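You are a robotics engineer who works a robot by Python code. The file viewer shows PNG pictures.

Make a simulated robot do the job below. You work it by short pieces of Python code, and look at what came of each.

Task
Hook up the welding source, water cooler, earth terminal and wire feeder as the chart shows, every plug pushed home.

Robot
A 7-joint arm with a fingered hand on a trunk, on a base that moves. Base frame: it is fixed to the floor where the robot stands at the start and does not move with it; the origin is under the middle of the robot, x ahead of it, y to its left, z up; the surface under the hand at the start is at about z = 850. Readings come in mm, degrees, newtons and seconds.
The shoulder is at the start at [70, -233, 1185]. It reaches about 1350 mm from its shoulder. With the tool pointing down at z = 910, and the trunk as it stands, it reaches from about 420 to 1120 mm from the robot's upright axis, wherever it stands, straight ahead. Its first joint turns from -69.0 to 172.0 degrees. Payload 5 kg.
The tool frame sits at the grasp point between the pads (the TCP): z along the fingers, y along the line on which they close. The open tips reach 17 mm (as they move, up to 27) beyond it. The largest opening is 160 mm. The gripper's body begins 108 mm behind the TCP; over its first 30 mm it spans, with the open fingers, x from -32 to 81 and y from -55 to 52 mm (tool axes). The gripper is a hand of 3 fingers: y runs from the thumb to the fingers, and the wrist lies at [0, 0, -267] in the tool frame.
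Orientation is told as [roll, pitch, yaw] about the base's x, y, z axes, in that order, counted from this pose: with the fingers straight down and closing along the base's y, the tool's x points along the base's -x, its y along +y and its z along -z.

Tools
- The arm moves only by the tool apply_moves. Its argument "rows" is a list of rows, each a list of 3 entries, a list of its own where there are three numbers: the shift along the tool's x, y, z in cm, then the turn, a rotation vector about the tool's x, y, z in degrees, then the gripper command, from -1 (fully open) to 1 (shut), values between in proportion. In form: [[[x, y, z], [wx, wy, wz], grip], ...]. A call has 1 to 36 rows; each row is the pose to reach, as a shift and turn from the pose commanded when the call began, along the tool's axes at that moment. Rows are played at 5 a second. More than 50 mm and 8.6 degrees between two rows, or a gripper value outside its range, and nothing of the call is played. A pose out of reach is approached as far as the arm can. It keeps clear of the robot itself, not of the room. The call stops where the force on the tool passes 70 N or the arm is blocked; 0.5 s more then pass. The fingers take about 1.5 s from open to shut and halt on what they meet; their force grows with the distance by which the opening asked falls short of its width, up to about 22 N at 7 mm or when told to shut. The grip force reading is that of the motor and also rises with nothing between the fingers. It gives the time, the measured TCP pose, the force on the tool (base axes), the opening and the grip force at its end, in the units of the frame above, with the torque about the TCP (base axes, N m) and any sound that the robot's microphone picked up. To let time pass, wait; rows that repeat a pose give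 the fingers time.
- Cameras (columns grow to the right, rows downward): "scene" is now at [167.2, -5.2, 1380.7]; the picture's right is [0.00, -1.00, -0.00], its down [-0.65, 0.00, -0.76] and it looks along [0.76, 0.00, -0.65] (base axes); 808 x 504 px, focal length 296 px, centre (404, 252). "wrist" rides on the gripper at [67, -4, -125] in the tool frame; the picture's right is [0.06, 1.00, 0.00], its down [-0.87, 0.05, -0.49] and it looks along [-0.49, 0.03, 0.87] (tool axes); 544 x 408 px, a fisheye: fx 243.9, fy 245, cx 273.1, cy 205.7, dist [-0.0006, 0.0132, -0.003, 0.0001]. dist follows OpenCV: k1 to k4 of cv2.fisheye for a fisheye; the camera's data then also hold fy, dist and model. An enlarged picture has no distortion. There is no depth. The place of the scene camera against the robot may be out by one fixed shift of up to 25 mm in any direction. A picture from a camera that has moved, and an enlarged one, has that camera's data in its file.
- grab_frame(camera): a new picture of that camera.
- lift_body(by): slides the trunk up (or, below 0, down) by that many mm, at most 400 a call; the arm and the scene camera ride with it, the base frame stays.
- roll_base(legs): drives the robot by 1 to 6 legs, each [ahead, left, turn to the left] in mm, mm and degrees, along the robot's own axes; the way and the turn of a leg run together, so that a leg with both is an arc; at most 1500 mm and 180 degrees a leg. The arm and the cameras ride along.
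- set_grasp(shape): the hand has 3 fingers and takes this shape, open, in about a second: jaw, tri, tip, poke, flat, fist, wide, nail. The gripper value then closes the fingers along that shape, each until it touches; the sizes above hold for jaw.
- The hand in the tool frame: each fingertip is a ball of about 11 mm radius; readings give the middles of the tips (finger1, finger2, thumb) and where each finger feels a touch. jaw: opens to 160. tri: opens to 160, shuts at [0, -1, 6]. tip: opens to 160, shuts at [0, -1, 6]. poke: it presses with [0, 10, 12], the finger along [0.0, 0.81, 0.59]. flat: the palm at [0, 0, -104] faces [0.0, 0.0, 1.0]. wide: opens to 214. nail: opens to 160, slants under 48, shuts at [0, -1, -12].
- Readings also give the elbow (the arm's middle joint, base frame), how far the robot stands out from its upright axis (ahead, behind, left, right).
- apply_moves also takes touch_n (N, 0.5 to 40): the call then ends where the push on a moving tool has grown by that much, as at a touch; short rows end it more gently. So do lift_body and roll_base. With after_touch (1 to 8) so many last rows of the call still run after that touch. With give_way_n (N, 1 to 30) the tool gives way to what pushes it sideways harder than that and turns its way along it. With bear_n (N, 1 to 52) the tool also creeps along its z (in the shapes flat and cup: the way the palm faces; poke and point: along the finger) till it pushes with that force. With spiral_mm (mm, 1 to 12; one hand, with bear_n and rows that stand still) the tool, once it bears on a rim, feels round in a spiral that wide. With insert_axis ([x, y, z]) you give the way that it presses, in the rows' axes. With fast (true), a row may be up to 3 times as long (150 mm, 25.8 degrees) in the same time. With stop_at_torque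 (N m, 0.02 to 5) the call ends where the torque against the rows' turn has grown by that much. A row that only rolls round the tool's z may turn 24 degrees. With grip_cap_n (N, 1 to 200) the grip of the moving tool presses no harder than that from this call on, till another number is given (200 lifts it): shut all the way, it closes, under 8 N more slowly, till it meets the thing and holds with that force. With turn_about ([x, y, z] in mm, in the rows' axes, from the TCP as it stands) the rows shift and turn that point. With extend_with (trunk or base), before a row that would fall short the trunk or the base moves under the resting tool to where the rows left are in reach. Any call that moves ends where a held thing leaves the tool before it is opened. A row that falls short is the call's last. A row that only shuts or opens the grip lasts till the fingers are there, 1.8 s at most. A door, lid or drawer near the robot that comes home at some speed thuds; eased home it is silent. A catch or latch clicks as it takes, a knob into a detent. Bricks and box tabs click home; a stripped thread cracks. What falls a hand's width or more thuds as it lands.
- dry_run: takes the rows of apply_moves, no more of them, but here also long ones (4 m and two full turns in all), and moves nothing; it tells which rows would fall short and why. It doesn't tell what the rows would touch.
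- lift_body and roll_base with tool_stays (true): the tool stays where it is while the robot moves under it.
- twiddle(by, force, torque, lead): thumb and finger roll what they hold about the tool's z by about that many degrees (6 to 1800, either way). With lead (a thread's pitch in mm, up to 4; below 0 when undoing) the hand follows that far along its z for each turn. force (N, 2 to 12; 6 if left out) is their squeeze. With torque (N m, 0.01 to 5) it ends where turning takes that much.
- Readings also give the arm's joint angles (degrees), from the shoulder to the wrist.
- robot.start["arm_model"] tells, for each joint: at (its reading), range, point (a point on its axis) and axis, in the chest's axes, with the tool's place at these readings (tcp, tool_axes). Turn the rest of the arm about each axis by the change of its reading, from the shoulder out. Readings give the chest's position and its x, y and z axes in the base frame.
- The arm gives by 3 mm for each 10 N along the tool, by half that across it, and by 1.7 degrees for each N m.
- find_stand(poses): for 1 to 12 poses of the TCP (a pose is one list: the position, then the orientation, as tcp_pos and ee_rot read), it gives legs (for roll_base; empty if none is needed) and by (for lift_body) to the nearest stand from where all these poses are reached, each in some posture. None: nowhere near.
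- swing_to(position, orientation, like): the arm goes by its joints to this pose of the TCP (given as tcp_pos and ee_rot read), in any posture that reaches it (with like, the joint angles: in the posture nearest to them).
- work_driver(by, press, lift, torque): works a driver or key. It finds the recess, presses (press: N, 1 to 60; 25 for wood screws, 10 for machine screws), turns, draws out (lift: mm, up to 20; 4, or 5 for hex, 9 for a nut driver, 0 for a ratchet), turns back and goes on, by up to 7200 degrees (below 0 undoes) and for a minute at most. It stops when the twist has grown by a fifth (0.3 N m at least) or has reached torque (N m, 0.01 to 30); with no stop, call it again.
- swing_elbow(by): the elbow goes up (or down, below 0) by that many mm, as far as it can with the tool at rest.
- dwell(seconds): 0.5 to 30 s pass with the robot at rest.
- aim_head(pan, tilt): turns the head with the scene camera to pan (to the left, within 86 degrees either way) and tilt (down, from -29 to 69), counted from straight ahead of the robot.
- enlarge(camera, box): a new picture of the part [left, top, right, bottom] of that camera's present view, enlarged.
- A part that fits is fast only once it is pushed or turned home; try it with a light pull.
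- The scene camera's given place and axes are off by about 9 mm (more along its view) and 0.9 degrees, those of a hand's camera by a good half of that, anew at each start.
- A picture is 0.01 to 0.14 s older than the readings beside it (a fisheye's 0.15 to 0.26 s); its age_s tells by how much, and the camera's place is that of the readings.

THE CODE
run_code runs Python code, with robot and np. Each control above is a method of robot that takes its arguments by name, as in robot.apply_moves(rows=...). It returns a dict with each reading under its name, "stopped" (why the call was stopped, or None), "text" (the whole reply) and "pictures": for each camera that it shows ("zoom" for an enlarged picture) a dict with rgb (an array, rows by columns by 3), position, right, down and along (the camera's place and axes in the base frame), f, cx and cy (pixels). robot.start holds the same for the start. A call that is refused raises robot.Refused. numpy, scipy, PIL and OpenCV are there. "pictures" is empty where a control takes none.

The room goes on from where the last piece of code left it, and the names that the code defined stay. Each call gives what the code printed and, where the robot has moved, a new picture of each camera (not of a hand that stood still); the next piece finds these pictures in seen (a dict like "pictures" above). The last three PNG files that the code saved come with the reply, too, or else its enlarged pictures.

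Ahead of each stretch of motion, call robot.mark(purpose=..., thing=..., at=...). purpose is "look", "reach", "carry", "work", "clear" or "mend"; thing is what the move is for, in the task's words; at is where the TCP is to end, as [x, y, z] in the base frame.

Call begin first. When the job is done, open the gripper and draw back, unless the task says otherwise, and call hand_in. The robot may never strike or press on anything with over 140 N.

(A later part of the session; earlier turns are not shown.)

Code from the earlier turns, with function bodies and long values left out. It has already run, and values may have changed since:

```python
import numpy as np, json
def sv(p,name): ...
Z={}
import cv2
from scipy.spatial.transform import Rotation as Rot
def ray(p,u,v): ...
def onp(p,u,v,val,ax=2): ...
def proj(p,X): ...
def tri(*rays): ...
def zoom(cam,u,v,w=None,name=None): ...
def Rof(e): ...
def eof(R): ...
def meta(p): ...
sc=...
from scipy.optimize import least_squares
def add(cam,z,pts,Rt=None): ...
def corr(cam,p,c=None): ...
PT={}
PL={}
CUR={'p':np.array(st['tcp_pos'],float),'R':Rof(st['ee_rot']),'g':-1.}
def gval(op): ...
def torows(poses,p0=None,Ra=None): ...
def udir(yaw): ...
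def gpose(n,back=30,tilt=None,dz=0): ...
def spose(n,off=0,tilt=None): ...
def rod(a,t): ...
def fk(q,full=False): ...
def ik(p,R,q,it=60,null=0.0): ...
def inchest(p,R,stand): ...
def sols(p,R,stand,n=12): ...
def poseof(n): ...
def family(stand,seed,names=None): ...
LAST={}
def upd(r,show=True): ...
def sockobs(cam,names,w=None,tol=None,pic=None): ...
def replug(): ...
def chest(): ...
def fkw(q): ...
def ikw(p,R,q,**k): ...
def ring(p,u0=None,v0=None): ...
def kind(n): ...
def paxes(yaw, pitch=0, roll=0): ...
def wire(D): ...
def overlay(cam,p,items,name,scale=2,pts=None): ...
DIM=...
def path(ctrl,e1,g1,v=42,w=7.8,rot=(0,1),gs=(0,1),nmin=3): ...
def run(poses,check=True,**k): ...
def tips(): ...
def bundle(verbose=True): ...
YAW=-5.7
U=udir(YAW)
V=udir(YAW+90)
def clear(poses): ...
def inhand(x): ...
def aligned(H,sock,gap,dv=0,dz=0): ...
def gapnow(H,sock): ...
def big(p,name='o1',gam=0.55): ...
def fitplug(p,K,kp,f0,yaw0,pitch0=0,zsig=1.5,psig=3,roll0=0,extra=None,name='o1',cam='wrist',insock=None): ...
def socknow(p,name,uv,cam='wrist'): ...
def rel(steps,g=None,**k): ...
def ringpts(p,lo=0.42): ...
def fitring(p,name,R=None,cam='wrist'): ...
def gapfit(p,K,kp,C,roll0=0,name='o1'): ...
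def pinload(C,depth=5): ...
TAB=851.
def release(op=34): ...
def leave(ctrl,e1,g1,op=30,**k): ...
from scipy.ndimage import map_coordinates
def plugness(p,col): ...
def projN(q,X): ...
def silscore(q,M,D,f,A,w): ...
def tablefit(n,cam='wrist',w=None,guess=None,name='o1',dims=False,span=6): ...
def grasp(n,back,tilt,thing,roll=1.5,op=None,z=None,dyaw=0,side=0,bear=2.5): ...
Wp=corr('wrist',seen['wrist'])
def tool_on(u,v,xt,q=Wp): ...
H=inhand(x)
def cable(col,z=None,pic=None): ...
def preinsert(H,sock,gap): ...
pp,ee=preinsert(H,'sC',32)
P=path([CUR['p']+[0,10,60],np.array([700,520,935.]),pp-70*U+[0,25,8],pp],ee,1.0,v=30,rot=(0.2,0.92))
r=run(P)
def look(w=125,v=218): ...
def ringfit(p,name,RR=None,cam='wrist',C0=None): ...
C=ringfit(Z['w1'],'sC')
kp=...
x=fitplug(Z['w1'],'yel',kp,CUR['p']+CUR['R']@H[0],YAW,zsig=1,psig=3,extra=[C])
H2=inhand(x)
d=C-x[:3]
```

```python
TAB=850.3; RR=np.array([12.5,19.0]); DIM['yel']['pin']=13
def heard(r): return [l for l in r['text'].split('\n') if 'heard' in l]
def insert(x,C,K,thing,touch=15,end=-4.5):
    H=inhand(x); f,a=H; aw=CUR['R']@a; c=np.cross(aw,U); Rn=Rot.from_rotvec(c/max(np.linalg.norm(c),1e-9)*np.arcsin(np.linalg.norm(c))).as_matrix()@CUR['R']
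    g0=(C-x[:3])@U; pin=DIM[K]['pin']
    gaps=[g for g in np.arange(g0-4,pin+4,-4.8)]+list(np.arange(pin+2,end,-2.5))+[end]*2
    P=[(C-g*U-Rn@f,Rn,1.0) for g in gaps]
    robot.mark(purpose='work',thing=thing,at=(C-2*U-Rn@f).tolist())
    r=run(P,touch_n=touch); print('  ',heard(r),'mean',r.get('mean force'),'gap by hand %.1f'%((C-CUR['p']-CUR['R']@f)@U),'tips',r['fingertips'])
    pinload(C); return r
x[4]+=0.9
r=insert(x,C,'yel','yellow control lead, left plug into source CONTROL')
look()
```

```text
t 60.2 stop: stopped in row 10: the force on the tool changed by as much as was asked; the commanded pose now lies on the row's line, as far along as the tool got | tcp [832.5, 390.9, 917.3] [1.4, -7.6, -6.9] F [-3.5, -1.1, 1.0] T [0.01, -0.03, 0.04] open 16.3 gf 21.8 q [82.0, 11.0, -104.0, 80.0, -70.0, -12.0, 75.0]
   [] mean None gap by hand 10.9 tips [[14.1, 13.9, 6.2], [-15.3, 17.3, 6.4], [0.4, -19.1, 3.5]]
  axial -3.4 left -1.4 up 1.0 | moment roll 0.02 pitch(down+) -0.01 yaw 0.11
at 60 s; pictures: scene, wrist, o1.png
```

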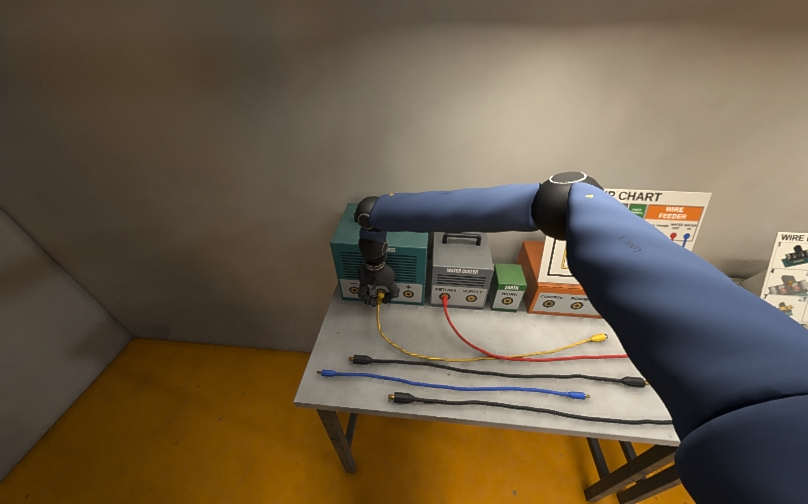

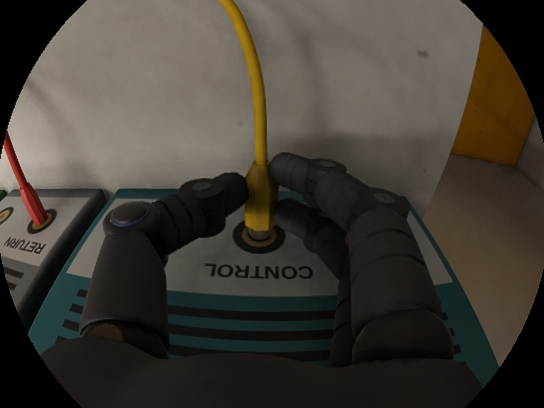

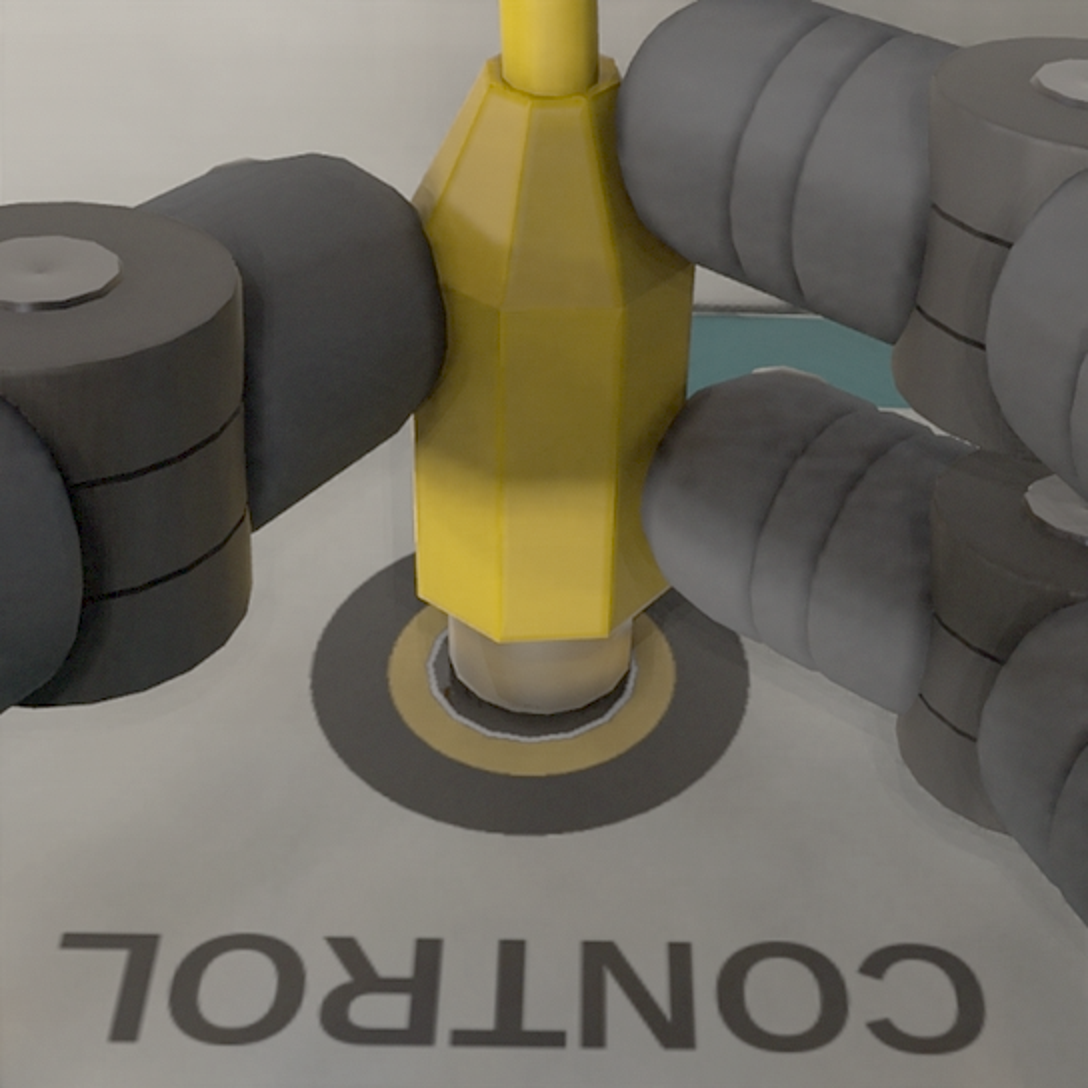

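```python
C=ringfit(Z['w1'],'sC',RR)
kp={(0,3):(419,595),(0,2):(499,642),(0,1):(609,638),(0,0):(674,583),(1,2):(500,311),(1,1):(622,309),(2,2):(528,106),(2,1):(583,106)}
x=fitplug(Z['w1'],'yel',kp,CUR['p']+CUR['R']@H[0],YAW,zsig=50,psig=50,extra=[C]); print(inhand(x)[0],inhand(x)[1]*57.3)
d=C-x[:3]; print('face to socket',d@U,d@V,d[2])
tip=x[:3]+13*paxes(*x[3:])[:,0]; d=C-tip; print('tip to socket',d@U,d@V,d[2])
```

```text
sC ring [870.2 386.  911.6] radii [12.5, 19.0] n 64 64 vs map (ahead,left,up) [-0.8  1.8 -0.2]
fit face [858.9 388.  909.7] yaw,pitch,roll [-5.7  0.6 -5.9] cost 1.3
[-25.3   0.   11. ] [-56.9   1.    7. ]
face to socket 11.432885709840955 -0.8327057390782703 1.884541211151145
tip to socket -1.5663240939675682 -0.8220540318841253 1.7416041001515623
at 60 s; pictures: o1.png
```

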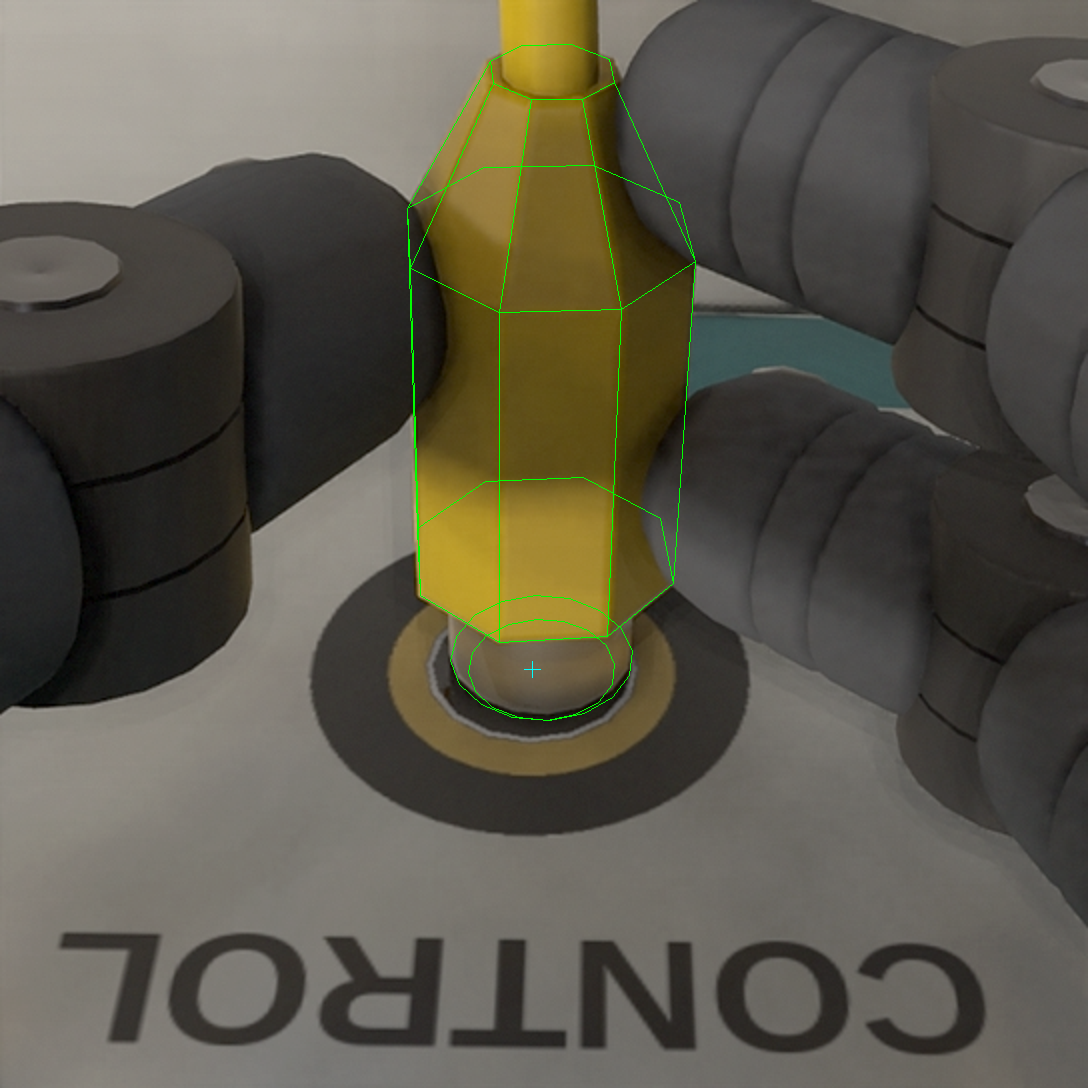

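```python
DIM['yel']['pin']=12
def push(x,C,gaps,thing,touch=None,off=0):
    H=inhand(x); f,a=H; aw=CUR['R']@a; c=np.cross(aw,U); Rn=Rot.from_rotvec(c/max(np.linalg.norm(c),1e-9)*np.arcsin(np.linalg.norm(c))).as_matrix()@CUR['R']
    F=np.array(LAST.get('mean force') or LAST['ft_force']); ax=F@U if abs(F@U)>2 else 0
    P=[(C-g*U-Rn@f+0.36*ax*U,Rn,1.0) for g in gaps]
    robot.mark(purpose='work',thing=thing,at=(C-2*U-Rn@f).tolist())
    r=run(P,**({'touch_n':touch} if touch else {})); print('  ',heard(r),'mean',r.get('mean force'),'gap by hand %.1f'%((C-CUR['p']-CUR['R']@f)@U),'tips',r['fingertips'])
    pinload(C); return r
x[4]+=0.9
r=push(x,C,[13,13,11,8.5,6,3.5,1,-1.5,-3.5,-3.5,-3.5],'yellow control lead, left plug into source CONTROL',touch=20)
look()
```

```text
t 62.6 stop: None | tcp [844.9, 389.1, 921.0] [1.2, -6.0, -7.2] F [-12.4, 1.9, 0.3] T [0.03, 0.01, 0.04] open 16.3 gf 22.3 q [82.0, 11.0, -104.0, 76.0, -71.0, -9.0, 73.0]
   ['heard: snap'] mean [-12.62, 1.76, 0.87] gap by hand -0.9 tips [[14.1, 13.9, 6.2], [-15.3, 17.3, 6.4], [0.4, -19.1, 3.5]]
  axial -12.7 left 0.5 up 0.9 | moment roll 0.02 pitch(down+) -0.08 yaw 0.03
at 63 s; pictures: scene, wrist, o1.png
```

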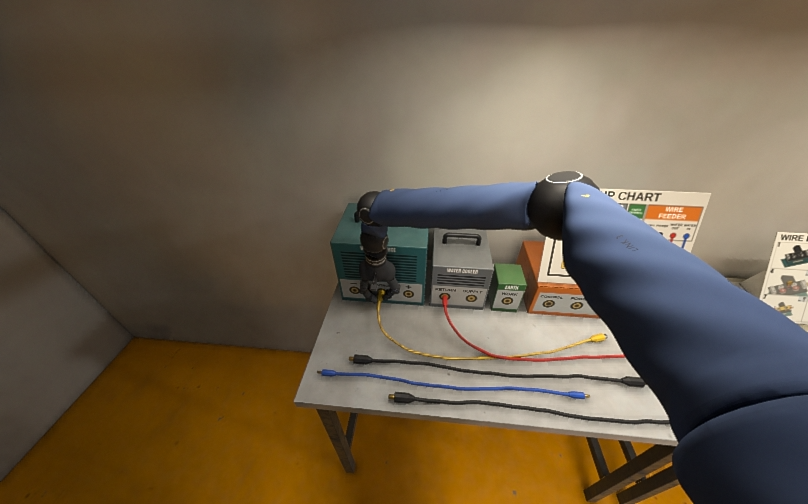

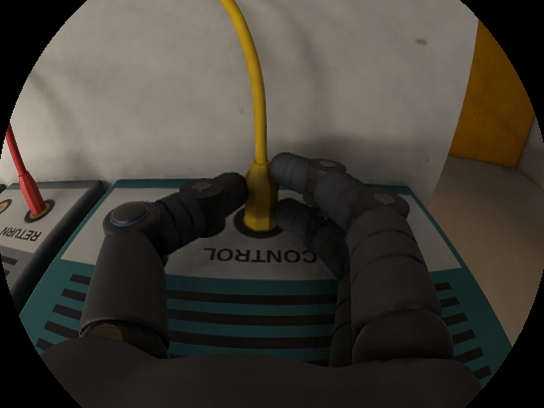

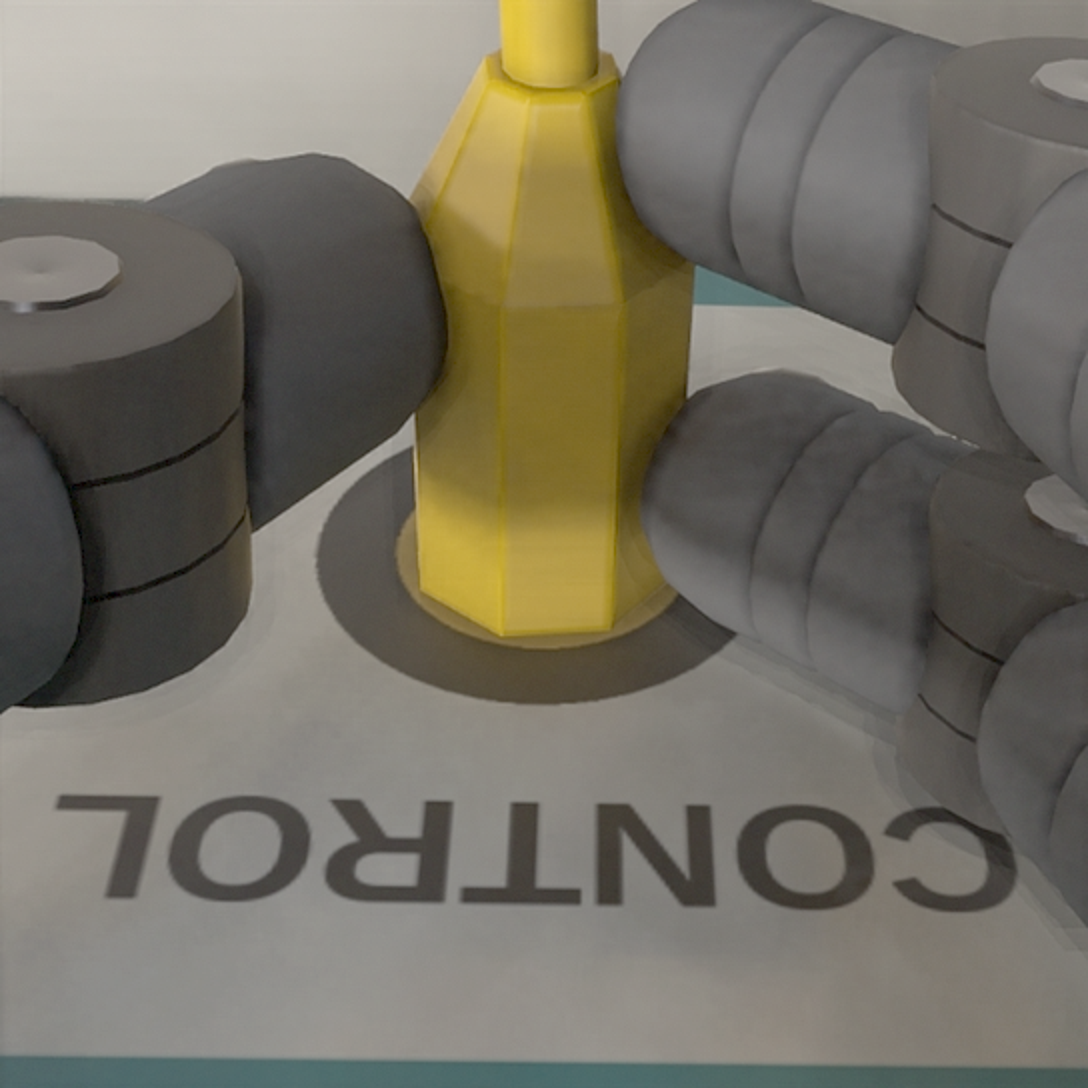

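```python
C=ringfit(Z['w1'],'sC',RR,C0=C)
kp={(0,3):(421,588),(0,2):(503,636),(0,1):(611,631),(1,2):(503,307),(1,1):(623,304),(2,2):(530,101),(2,1):(584,101)}
gapfit(Z['w1'],'yel',kp,C,-5,name=None)
Cy=C
p=zoom('wrist',34,203,50); Z['w2']=p
Cr=ringfit(p,'cR',RR)
overlay('wrist',p,[(DIM['red'],Cr,paxes(YAW,0,-17))],'o2'); big(p,'o1')
```

```text
sC ring [870.  386.8 910.6] radii [12.5, 19.0] n 47 51 vs map (ahead,left,up) [-1.1  2.5 -1.2]
gap 0.1 yaw -6.0 pitch -1.6 roll -6.5 cost 1.4
cR ring [847.6 169.1 911.1] radii [12.5, 19.0] n 65 77 vs map (ahead,left,up) [-1.6  3.2 -0.7]
at 63 s; pictures: o2.png, o1.png
```

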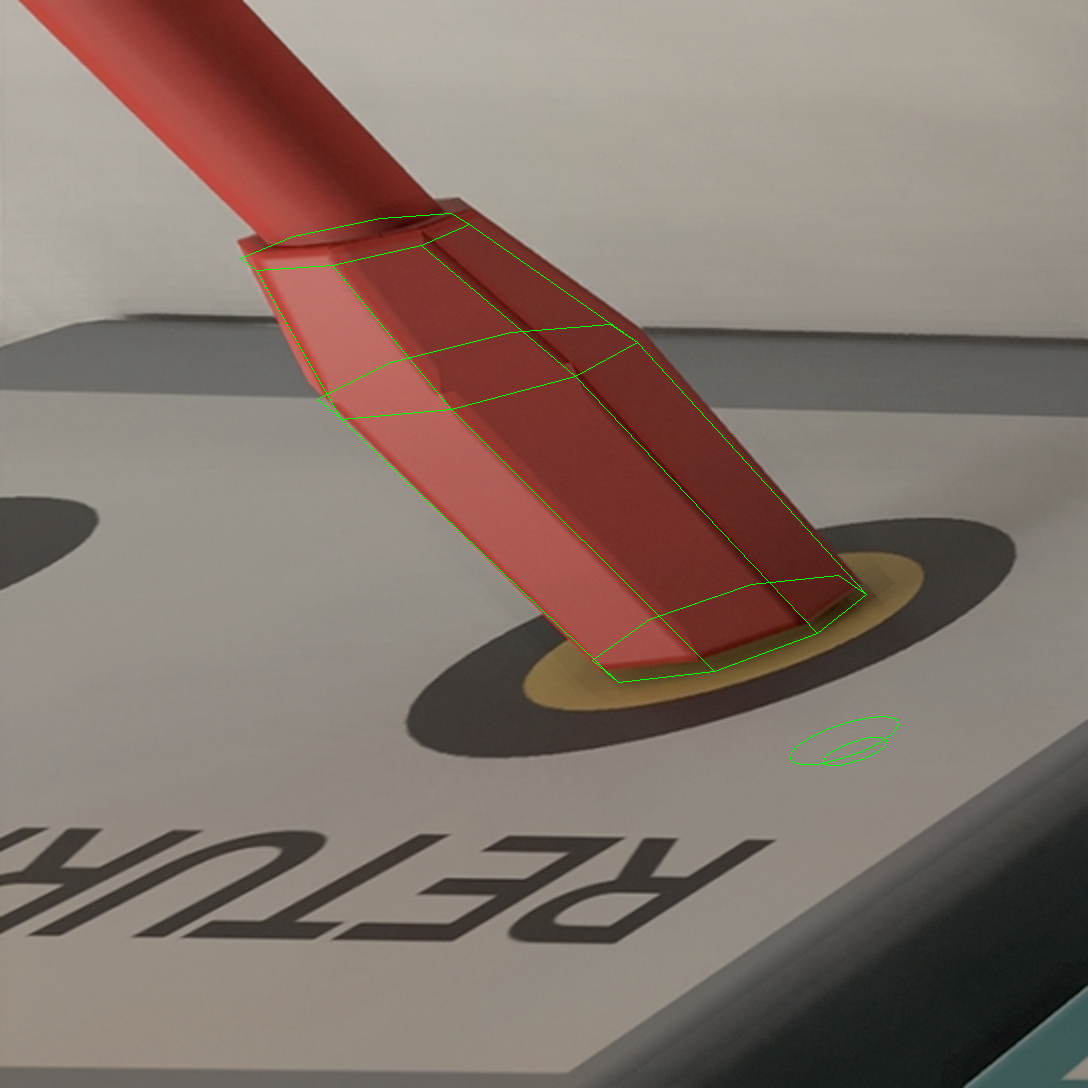

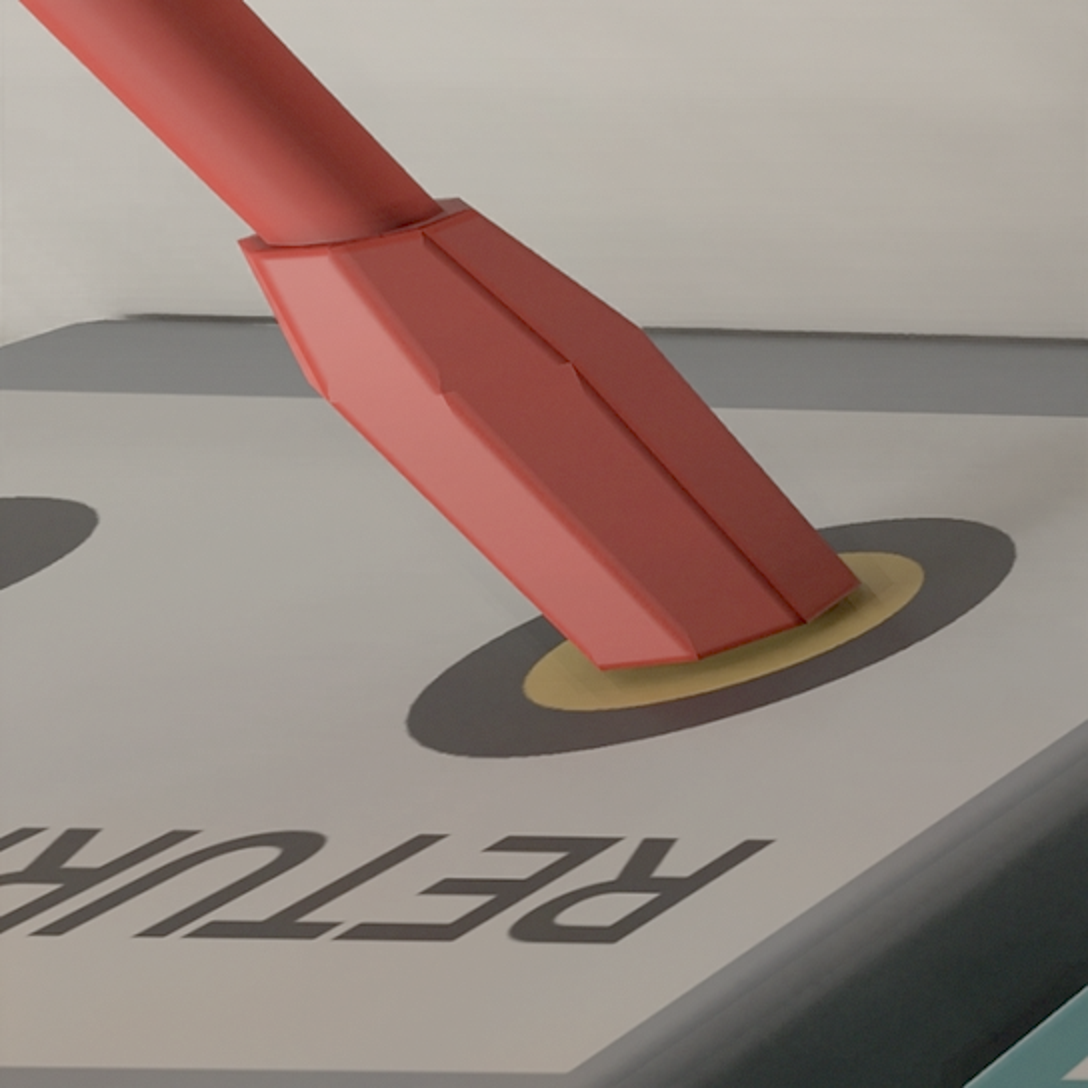

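```python
def pull(thing,C,N=6):
    ax=np.array(LAST.get('mean force') or LAST['ft_force'])@U; d=0.36*(N-ax)
    robot.mark(purpose='work',thing=thing+': light pull',at=CUR['p'].tolist())
    r=rel([-k*d*U for k in (0.4,0.8,1,1,1)]); pinload(C); return r
r=pull('yellow control lead, left plug',Cy)
S=corr('scene',seen['scene'] if not r['pictures'] else r['pictures']['scene'])
a=onp(S,605,336.5,861); b=onp(S,590,340.5,861); print(a,b)
tablefit('yelR','scene',guess=(a,np.degrees(np.arctan2(*(a-b)[[1,0]]))),span=10)
f,yaw=PL['yelR']; print('room to the feeder',(PT['fO']-(f-27.5*udir(yaw)))@U)
```

```text
t 63.7 stop: None | tcp [844.5, 390.0, 921.1] [1.4, -6.4, -7.3] F [6.1, 0.8, -1.5] T [0.02, -0.13, 0.13] open 16.2 gf 22.1 q [82.0, 11.0, -104.0, 77.0, -71.0, -10.0, 74.0]
  tips [[14.1, 13.9, 6.2], [-15.3, 17.3, 6.4], [0.4, -19.1, 3.5]] touch [[12.4, 6.6, 7.2], [-15.1, 10.6, 9.4], [0.2, -10.7, 4.8]] mean [4.01, 2.25, -0.28] []
  axial 3.8 left 2.6 up -0.3 | moment roll 0.00 pitch(down+) -0.10 yaw 0.05
[ 720.9 -337.7  861. ] [ 706.6 -282.7  861. ]
yelR scene face [ 720.2 -329.3  860.8] yaw -76.9 moved [-0.7  8.3  0. ] score 0.50
room to the feeder 87.73267490517273
at 64 s; pictures: scene, wrist, o1.png
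```

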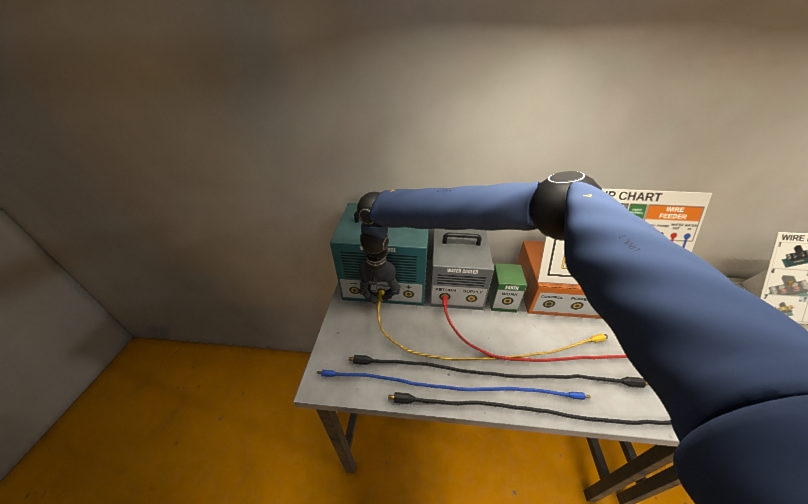

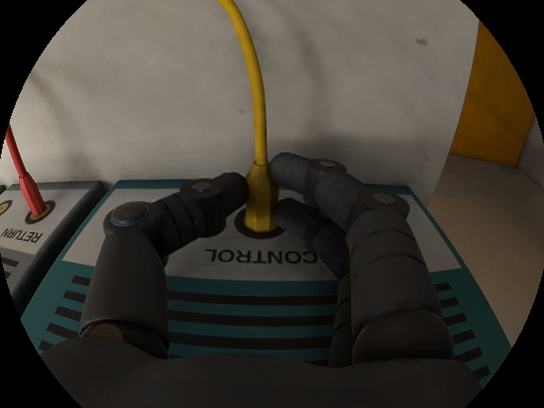

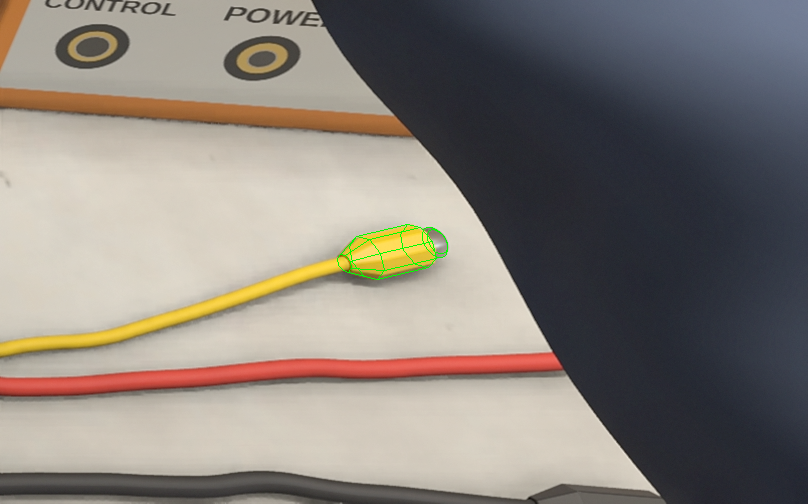

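```python
def clear(poses):
    pts=np.array([[sx*30,y,z] for sx in(-1,1) for y,z in [(-70,-55),(66,-55),(-45,-20),(45,-20)]]+[[sx*35,y,-130] for sx in (-1,1) for y in (-57,57)]+[[81,0,-125]])
    return round(min(((PT['eW']-(p+pts@R.T))@U).min() for p,R,g in poses),1)
def tohover(n,back,tilt,thing,mid=None,h=915,op=None,roll=1.5,v=42,rot=(0.15,0.92),up=75):
    f,yaw=PL[n]; ph=f-back*udir(yaw); ph[2]=h; op=op or 2*DIM[kind(n)]['r']+13
    ctrl=[CUR['p']+[0,0,up]-45*U]+(mid or [])+[ph+[-10,0,up+20],ph]
    P=leave(ctrl,[roll,-tilt,yaw],gval(op),op=max(op,34),rot=rot,v=v)
    print(len(P),'clear',clear(P[6:]),'z',[int(p[2]) for p,_,_ in P])
    robot.mark(purpose='reach',thing=thing,at=ph.tolist())
    return run(P)
r=tohover('yelR',28.5,6,'yellow control lead, right plug',mid=[np.array([700,330,1030.]),np.array([680,-200,1030.])])
if r: tablefit('yelR')
```

```text
25 clear 17.8 z [921, 921, 921, 928, 949, 971, 985, 995, 1001, 1006, 1009, 1012, 1013, 1014, 1014, 1013, 1011, 1009, 1004, 998, 990, 975, 949, 924, 915]
t 69.8 stop: None | tcp [713.1, -303.1, 918.3] [0.9, -6.1, -76.5] F [1.2, 0.9, -0.2] T [0.02, 0.01, -0.04] open 33.8 gf 0.1 q [87.0, 65.0, -112.0, 91.0, -66.0, -8.0, 102.0]
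yelR wrist face [ 720.2 -327.8  860.8] yaw -77.4 moved [-0.1  1.5  0. ] score 0.50
at 70 s; pictures: scene, wrist, o1.png
```

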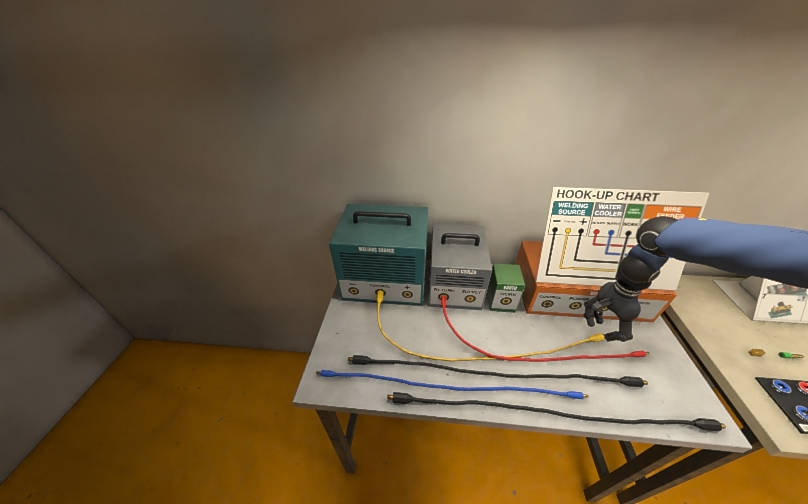

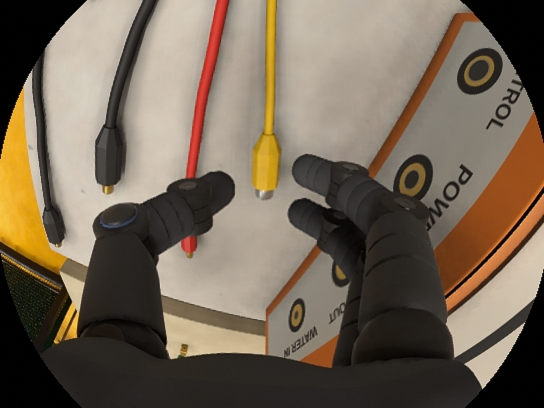

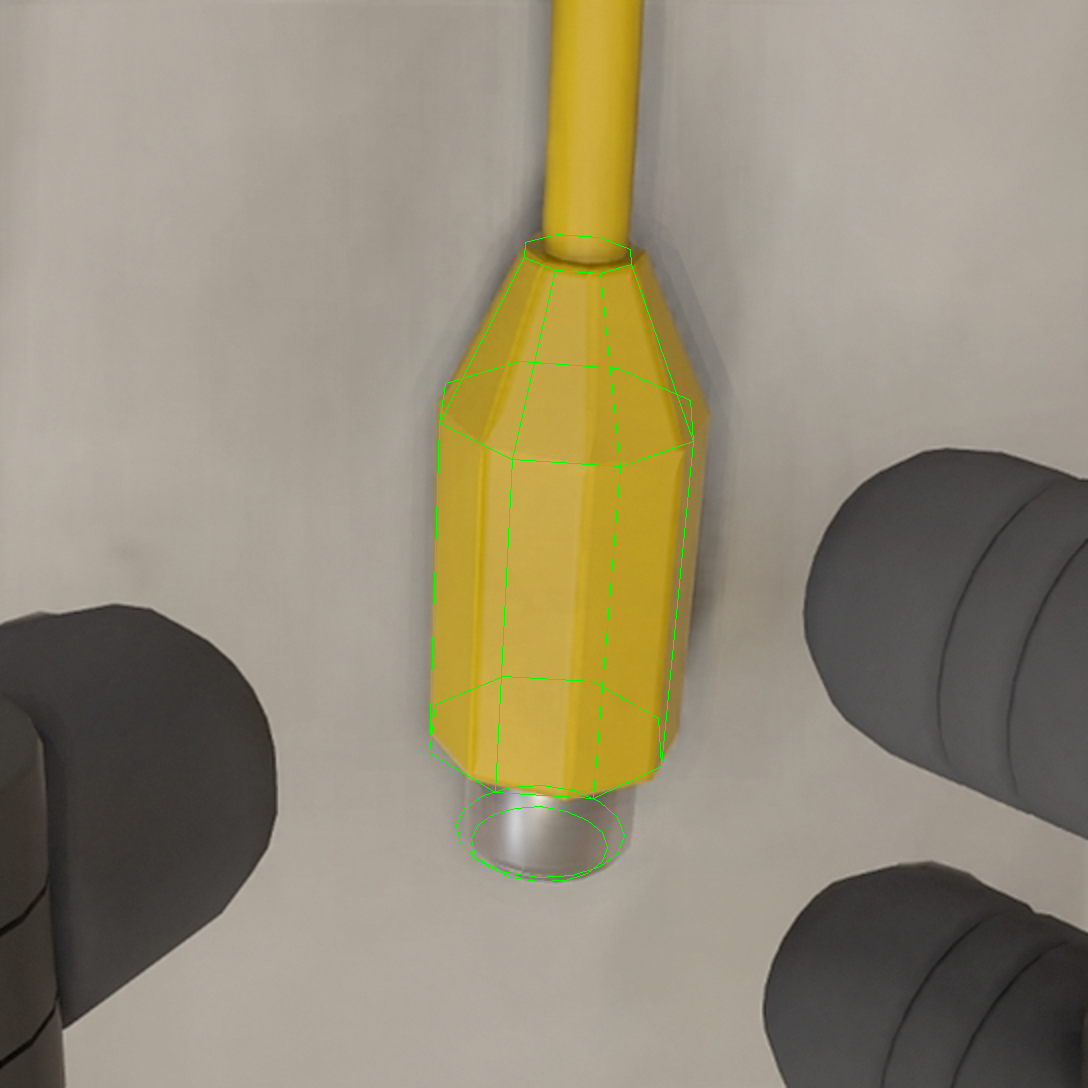

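```python
import re
def cmdoff():
    d=robot.dry_run(rows=[[[0,0,0],[0,0,0],CUR['g']]]); T=np.array(json.loads(re.search(r'(\[\[.*\]\])',d['text']).group(1)))
    return (T-tips()).mean(0)
print('commanded minus read',cmdoff())
f,yaw=PL['yelR']; PL['yelR']=(f+0.7*udir(yaw+90),yaw)
r=grasp('yelR',29,6,'yellow control lead, right plug')
print('commanded minus read',cmdoff())
look(110,200)
```

```text
commanded minus read [ 1.  -0.7  0.6]
t 71.5 stop: None | tcp [717.4, -299.7, 872.0] [1.7, -6.1, -77.7] F [0.8, -0.3, 0.4] T [0.0, 0.01, -0.03] open 29.1 gf 0.1 q [83.0, 64.0, -112.0, 88.0, -61.0, -9.0, 102.0]
  before shut: F [0.8, -0.3, 0.4] touch None
t 73.6 stop: None | tcp [715.8, -298.9, 870.0] [1.7, -6.1, -77.7] F [0.2, -0.2, 2.8] T [0.0, -0.02, 0.0] open 13.8 gf 22.1 q [82.0, 64.0, -112.0, 88.0, -61.0, -9.0, 102.0]
  tips [[15.1, 13.7, 6.3], [-15.0, 17.4, 6.5], [-0.2, -19.3, 4.1]] touch [[13.4, 6.9, 8.6], [-14.6, 9.2, 6.6], [-0.2, -10.2, 4.9]]
commanded minus read [ 1.1 -0.4 -0.5]
at 74 s; pictures: scene, wrist, o1.png
```

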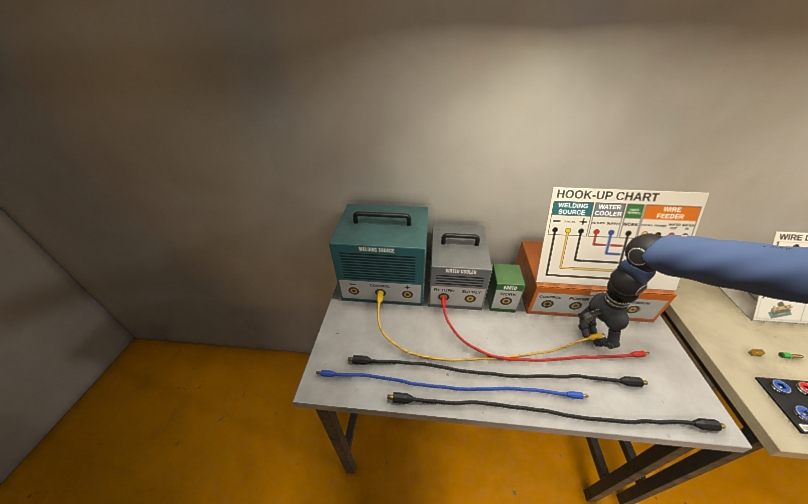

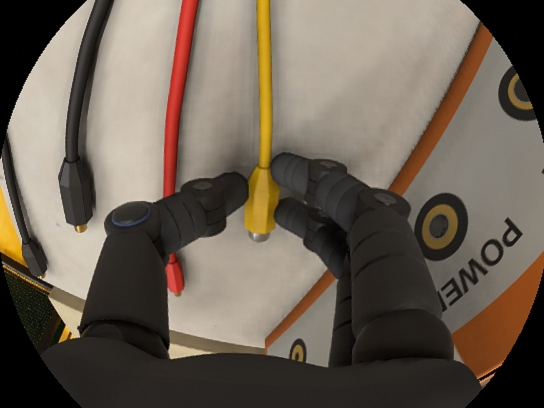

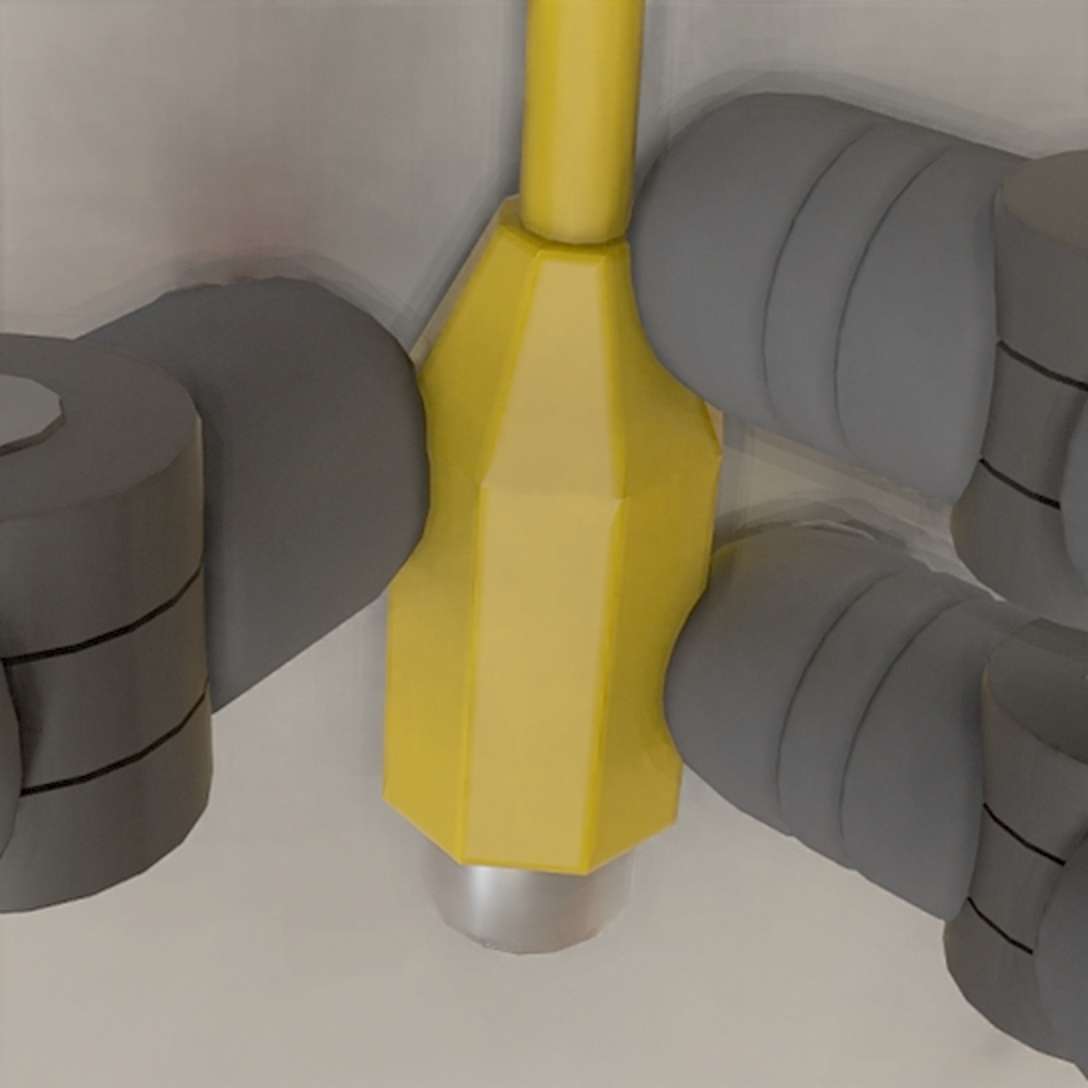

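```python
for n in sc: PT[n]=PT[n]+np.array([-0.5,1.5,0]); PT[n][2]=910.5
kp={(0,3):(385,795),(0,2):(463,863),(0,1):(587,874),(0,0):(677,823),(1,2):(484,484),(1,1):(620,499),(1,0):(721,455),(2,2):(541,250),(2,1):(602,254)}
f0=PL['yelR'][0]
x=fitplug(Z['w1'],'yel',kp,f0,PL['yelR'][1],pitch0=-0.9,zsig=1,psig=1,name=None); x[4]+=0.9; H=inhand(x); print(H[0],H[1]*57.3)
def carry(H,sock,K,thing,mid=None,gap=None,up=60,v=30,rot=(0.15,0.85),lead=55):
    pp,ee=preinsert(H,sock,gap or DIM[K]['pin']+9)
    P=path([CUR['p']+[0,0,up]]+(mid or [])+[pp-lead*U+[0,0,6],pp-0.45*lead*U,pp],ee,1.0,v=v,rot=rot)
    print(len(P),'clear',clear(P),'ee',ee,'path',[p.round().astype(int).tolist() for p,_,_ in P[::2]])
    robot.mark(purpose='carry',thing=thing,at=pp.tolist())
    r=run(P)
    if r: print('  tips',r['fingertips'],'touch',r.get('touch'),heard(r),'cmd-read',cmdoff()); look()
    return r
r=carry(H,'fC','yel','yellow control lead, right plug to feeder CONTROL',mid=[np.array([700,-220,935.])])
```

```text
fit face [ 723.2 -326.2  861.9] yaw,pitch,roll [-79.   -0.2   3.4] cost 2.1
[-27.3   1.   11.1] [-57.   -1.5   5.3]
14 clear 17.2 ee [ 1.7 -6.1 -4.4] path [[716, -299, 877], [713, -278, 909], [711, -254, 920], [711, -232, 925], [714, -211, 926], [724, -186, 924], [759, -172, 919]]
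t 76.8 stop: None | tcp [766.4, -173.5, 917.2] [1.8, -6.2, -4.3] F [1.1, -0.8, 0.1] T [0.01, -0.01, 0.0] open 13.7 gf 21.9 q [90.0, 59.0, -115.0, 94.0, -58.0, -5.0, 39.0]
  tips [[15.1, 13.7, 6.3], [-15.0, 17.4, 6.5], [-0.2, -19.3, 4.1]] touch [[12.7, 7.6, 5.4], [-15.3, 10.1, 7.0], [0.3, -11.2, 4.9]] [] cmd-read [-1.   1.5  0.9]
at 77 s; pictures: scene, wrist, o1.png
```

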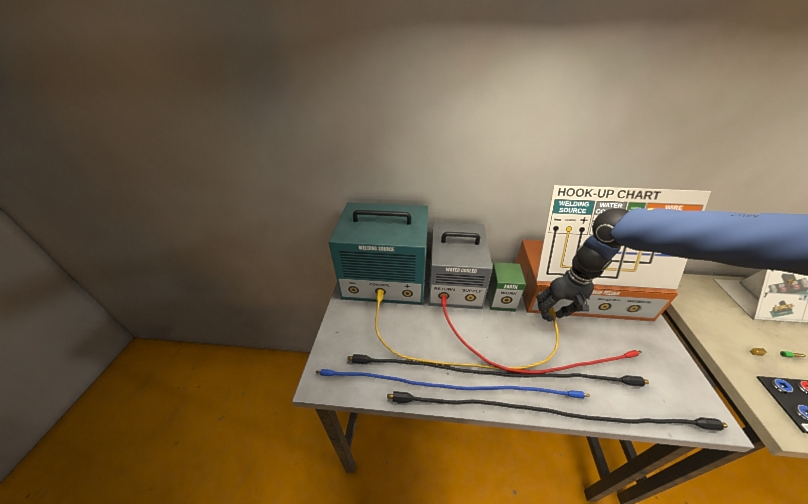

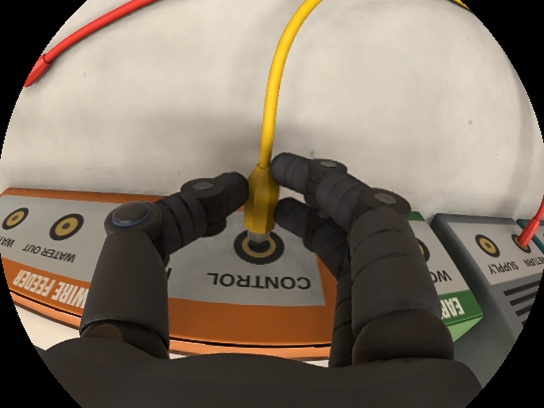

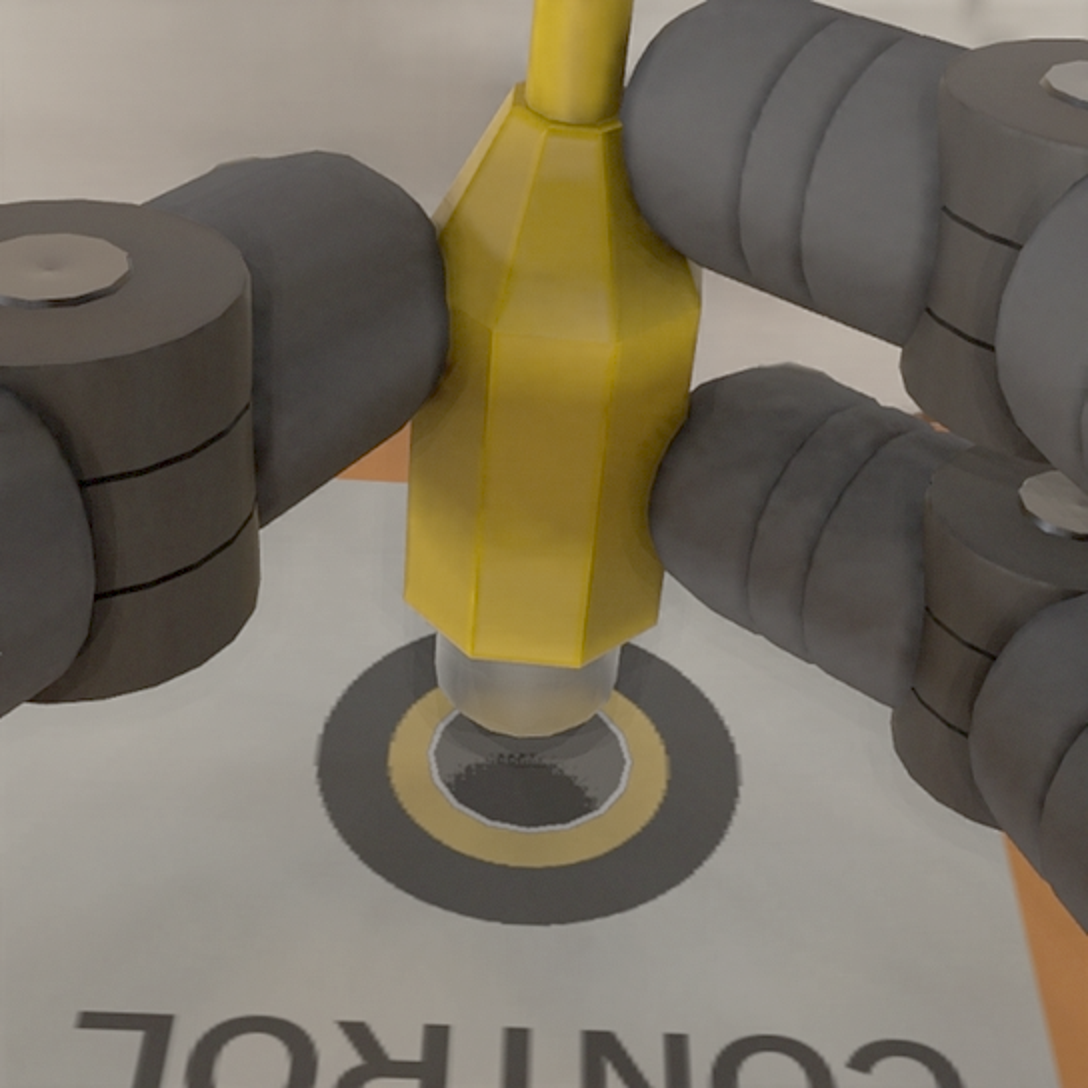

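```python
def measure(sock,K,kp,H,roll0=0,zsig=3,psig=6):
    C=ringfit(Z['w1'],sock,RR)
    x=fitplug(Z['w1'],K,kp,CUR['p']+CUR['R']@H[0],YAW,zsig=zsig,psig=psig,roll0=roll0,extra=[C]); h=inhand(x); print('in hand',h[0],h[1]*57.3,'was',H[0],H[1]*57.3)
    d=C-(x[:3]+DIM[K]['pin']*paxes(*x[3:])[:,0]); print('tip to socket: ahead %.1f left %.1f up %.1f'%(d@U,d@V,d[2]))
    return x,C
kp={(0,3):(405,598),(0,2):(472,657),(0,1):(581,668),(0,0):(658,622),(1,2):(494,331),(1,1):(617,343),(1,0):(700,305),(2,2):(550,132),(2,1):(604,135)}
x,C=measure('fC','yel',kp,H)
```

```text
fC ring [ 815.3 -176.7  911.2] radii [12.5, 19.0] n 71 76 vs map (ahead,left,up) [ 1.2 -1.3  0.7]
fit face [ 794.8 -175.4  909.8] yaw,pitch,roll [-6.3 -0.5  2.7] cost 1.2
in hand [-27.5  -0.1  10.4] [-56.9  -2.2   6.6] was [-27.3   1.   11.1] [-57.   -1.5   5.3]
tip to socket: ahead 8.5 left 0.9 up 1.4
at 77 s; pictures: o1.png
```

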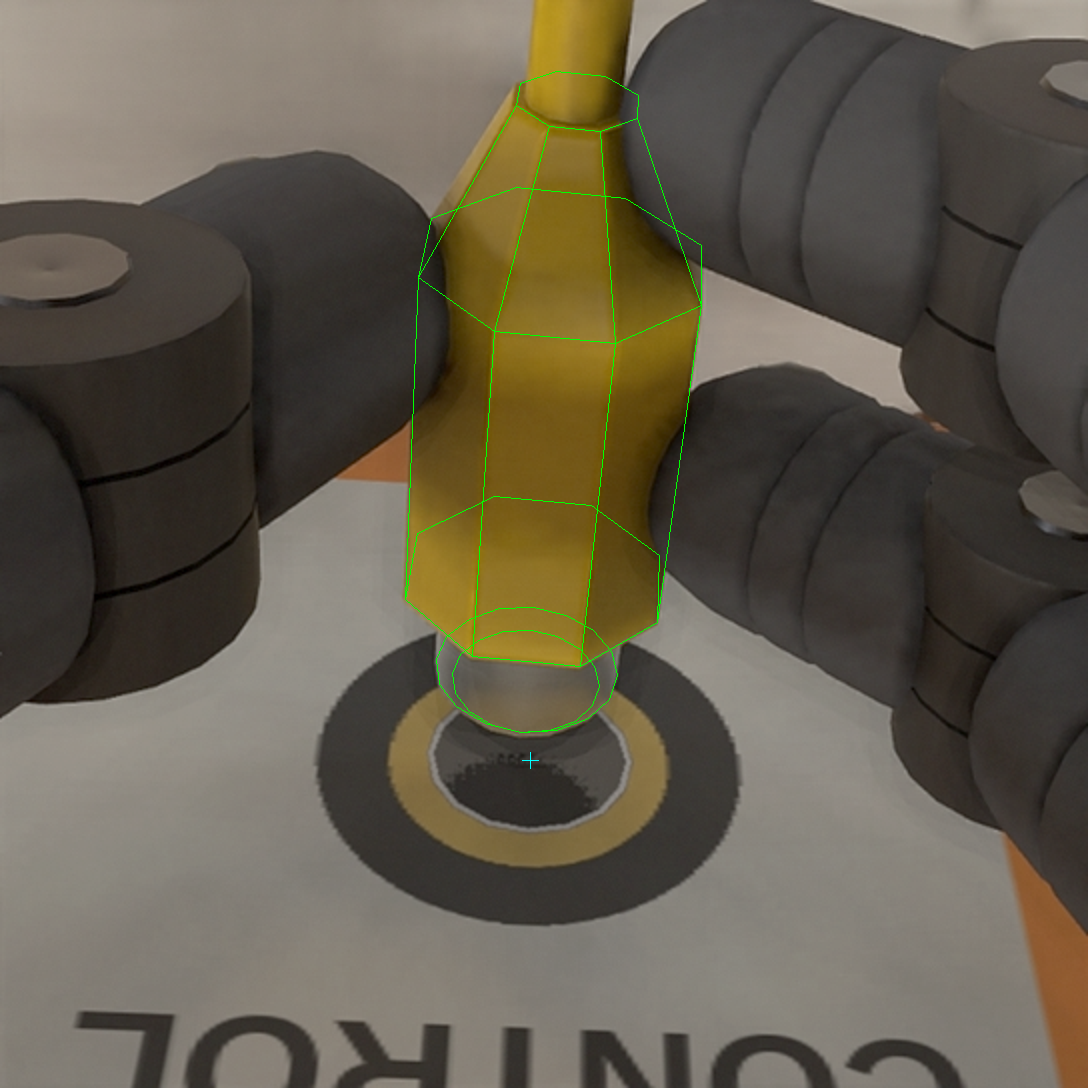

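```python
x[4]+=1.0
r=push(x,C,[18,16,14,12,9.5,7,4.5,2,-0.5,-3,-4.5,-4.5,-4.5],'yellow control lead, right plug into feeder CONTROL',touch=18)
look()
```

```text
t 79.9 stop: None | tcp [786.3, -173.2, 918.3] [1.8, -5.5, -3.8] F [-11.6, -0.3, 1.6] T [0.03, 0.01, -0.1] open 13.7 gf 21.8 q [89.0, 56.0, -115.0, 90.0, -59.0, -3.0, 37.0]
   ['heard: snap'] mean [-11.97, 0.84, 0.98] gap by hand 0.8 tips [[15.1, 13.7, 6.3], [-15.0, 17.4, 6.5], [-0.2, -19.3, 4.1]]
  axial -12.0 left -0.4 up 1.0 | moment roll 0.03 pitch(down+) -0.04 yaw -0.08
at 80 s; pictures: scene, wrist, o1.png
```

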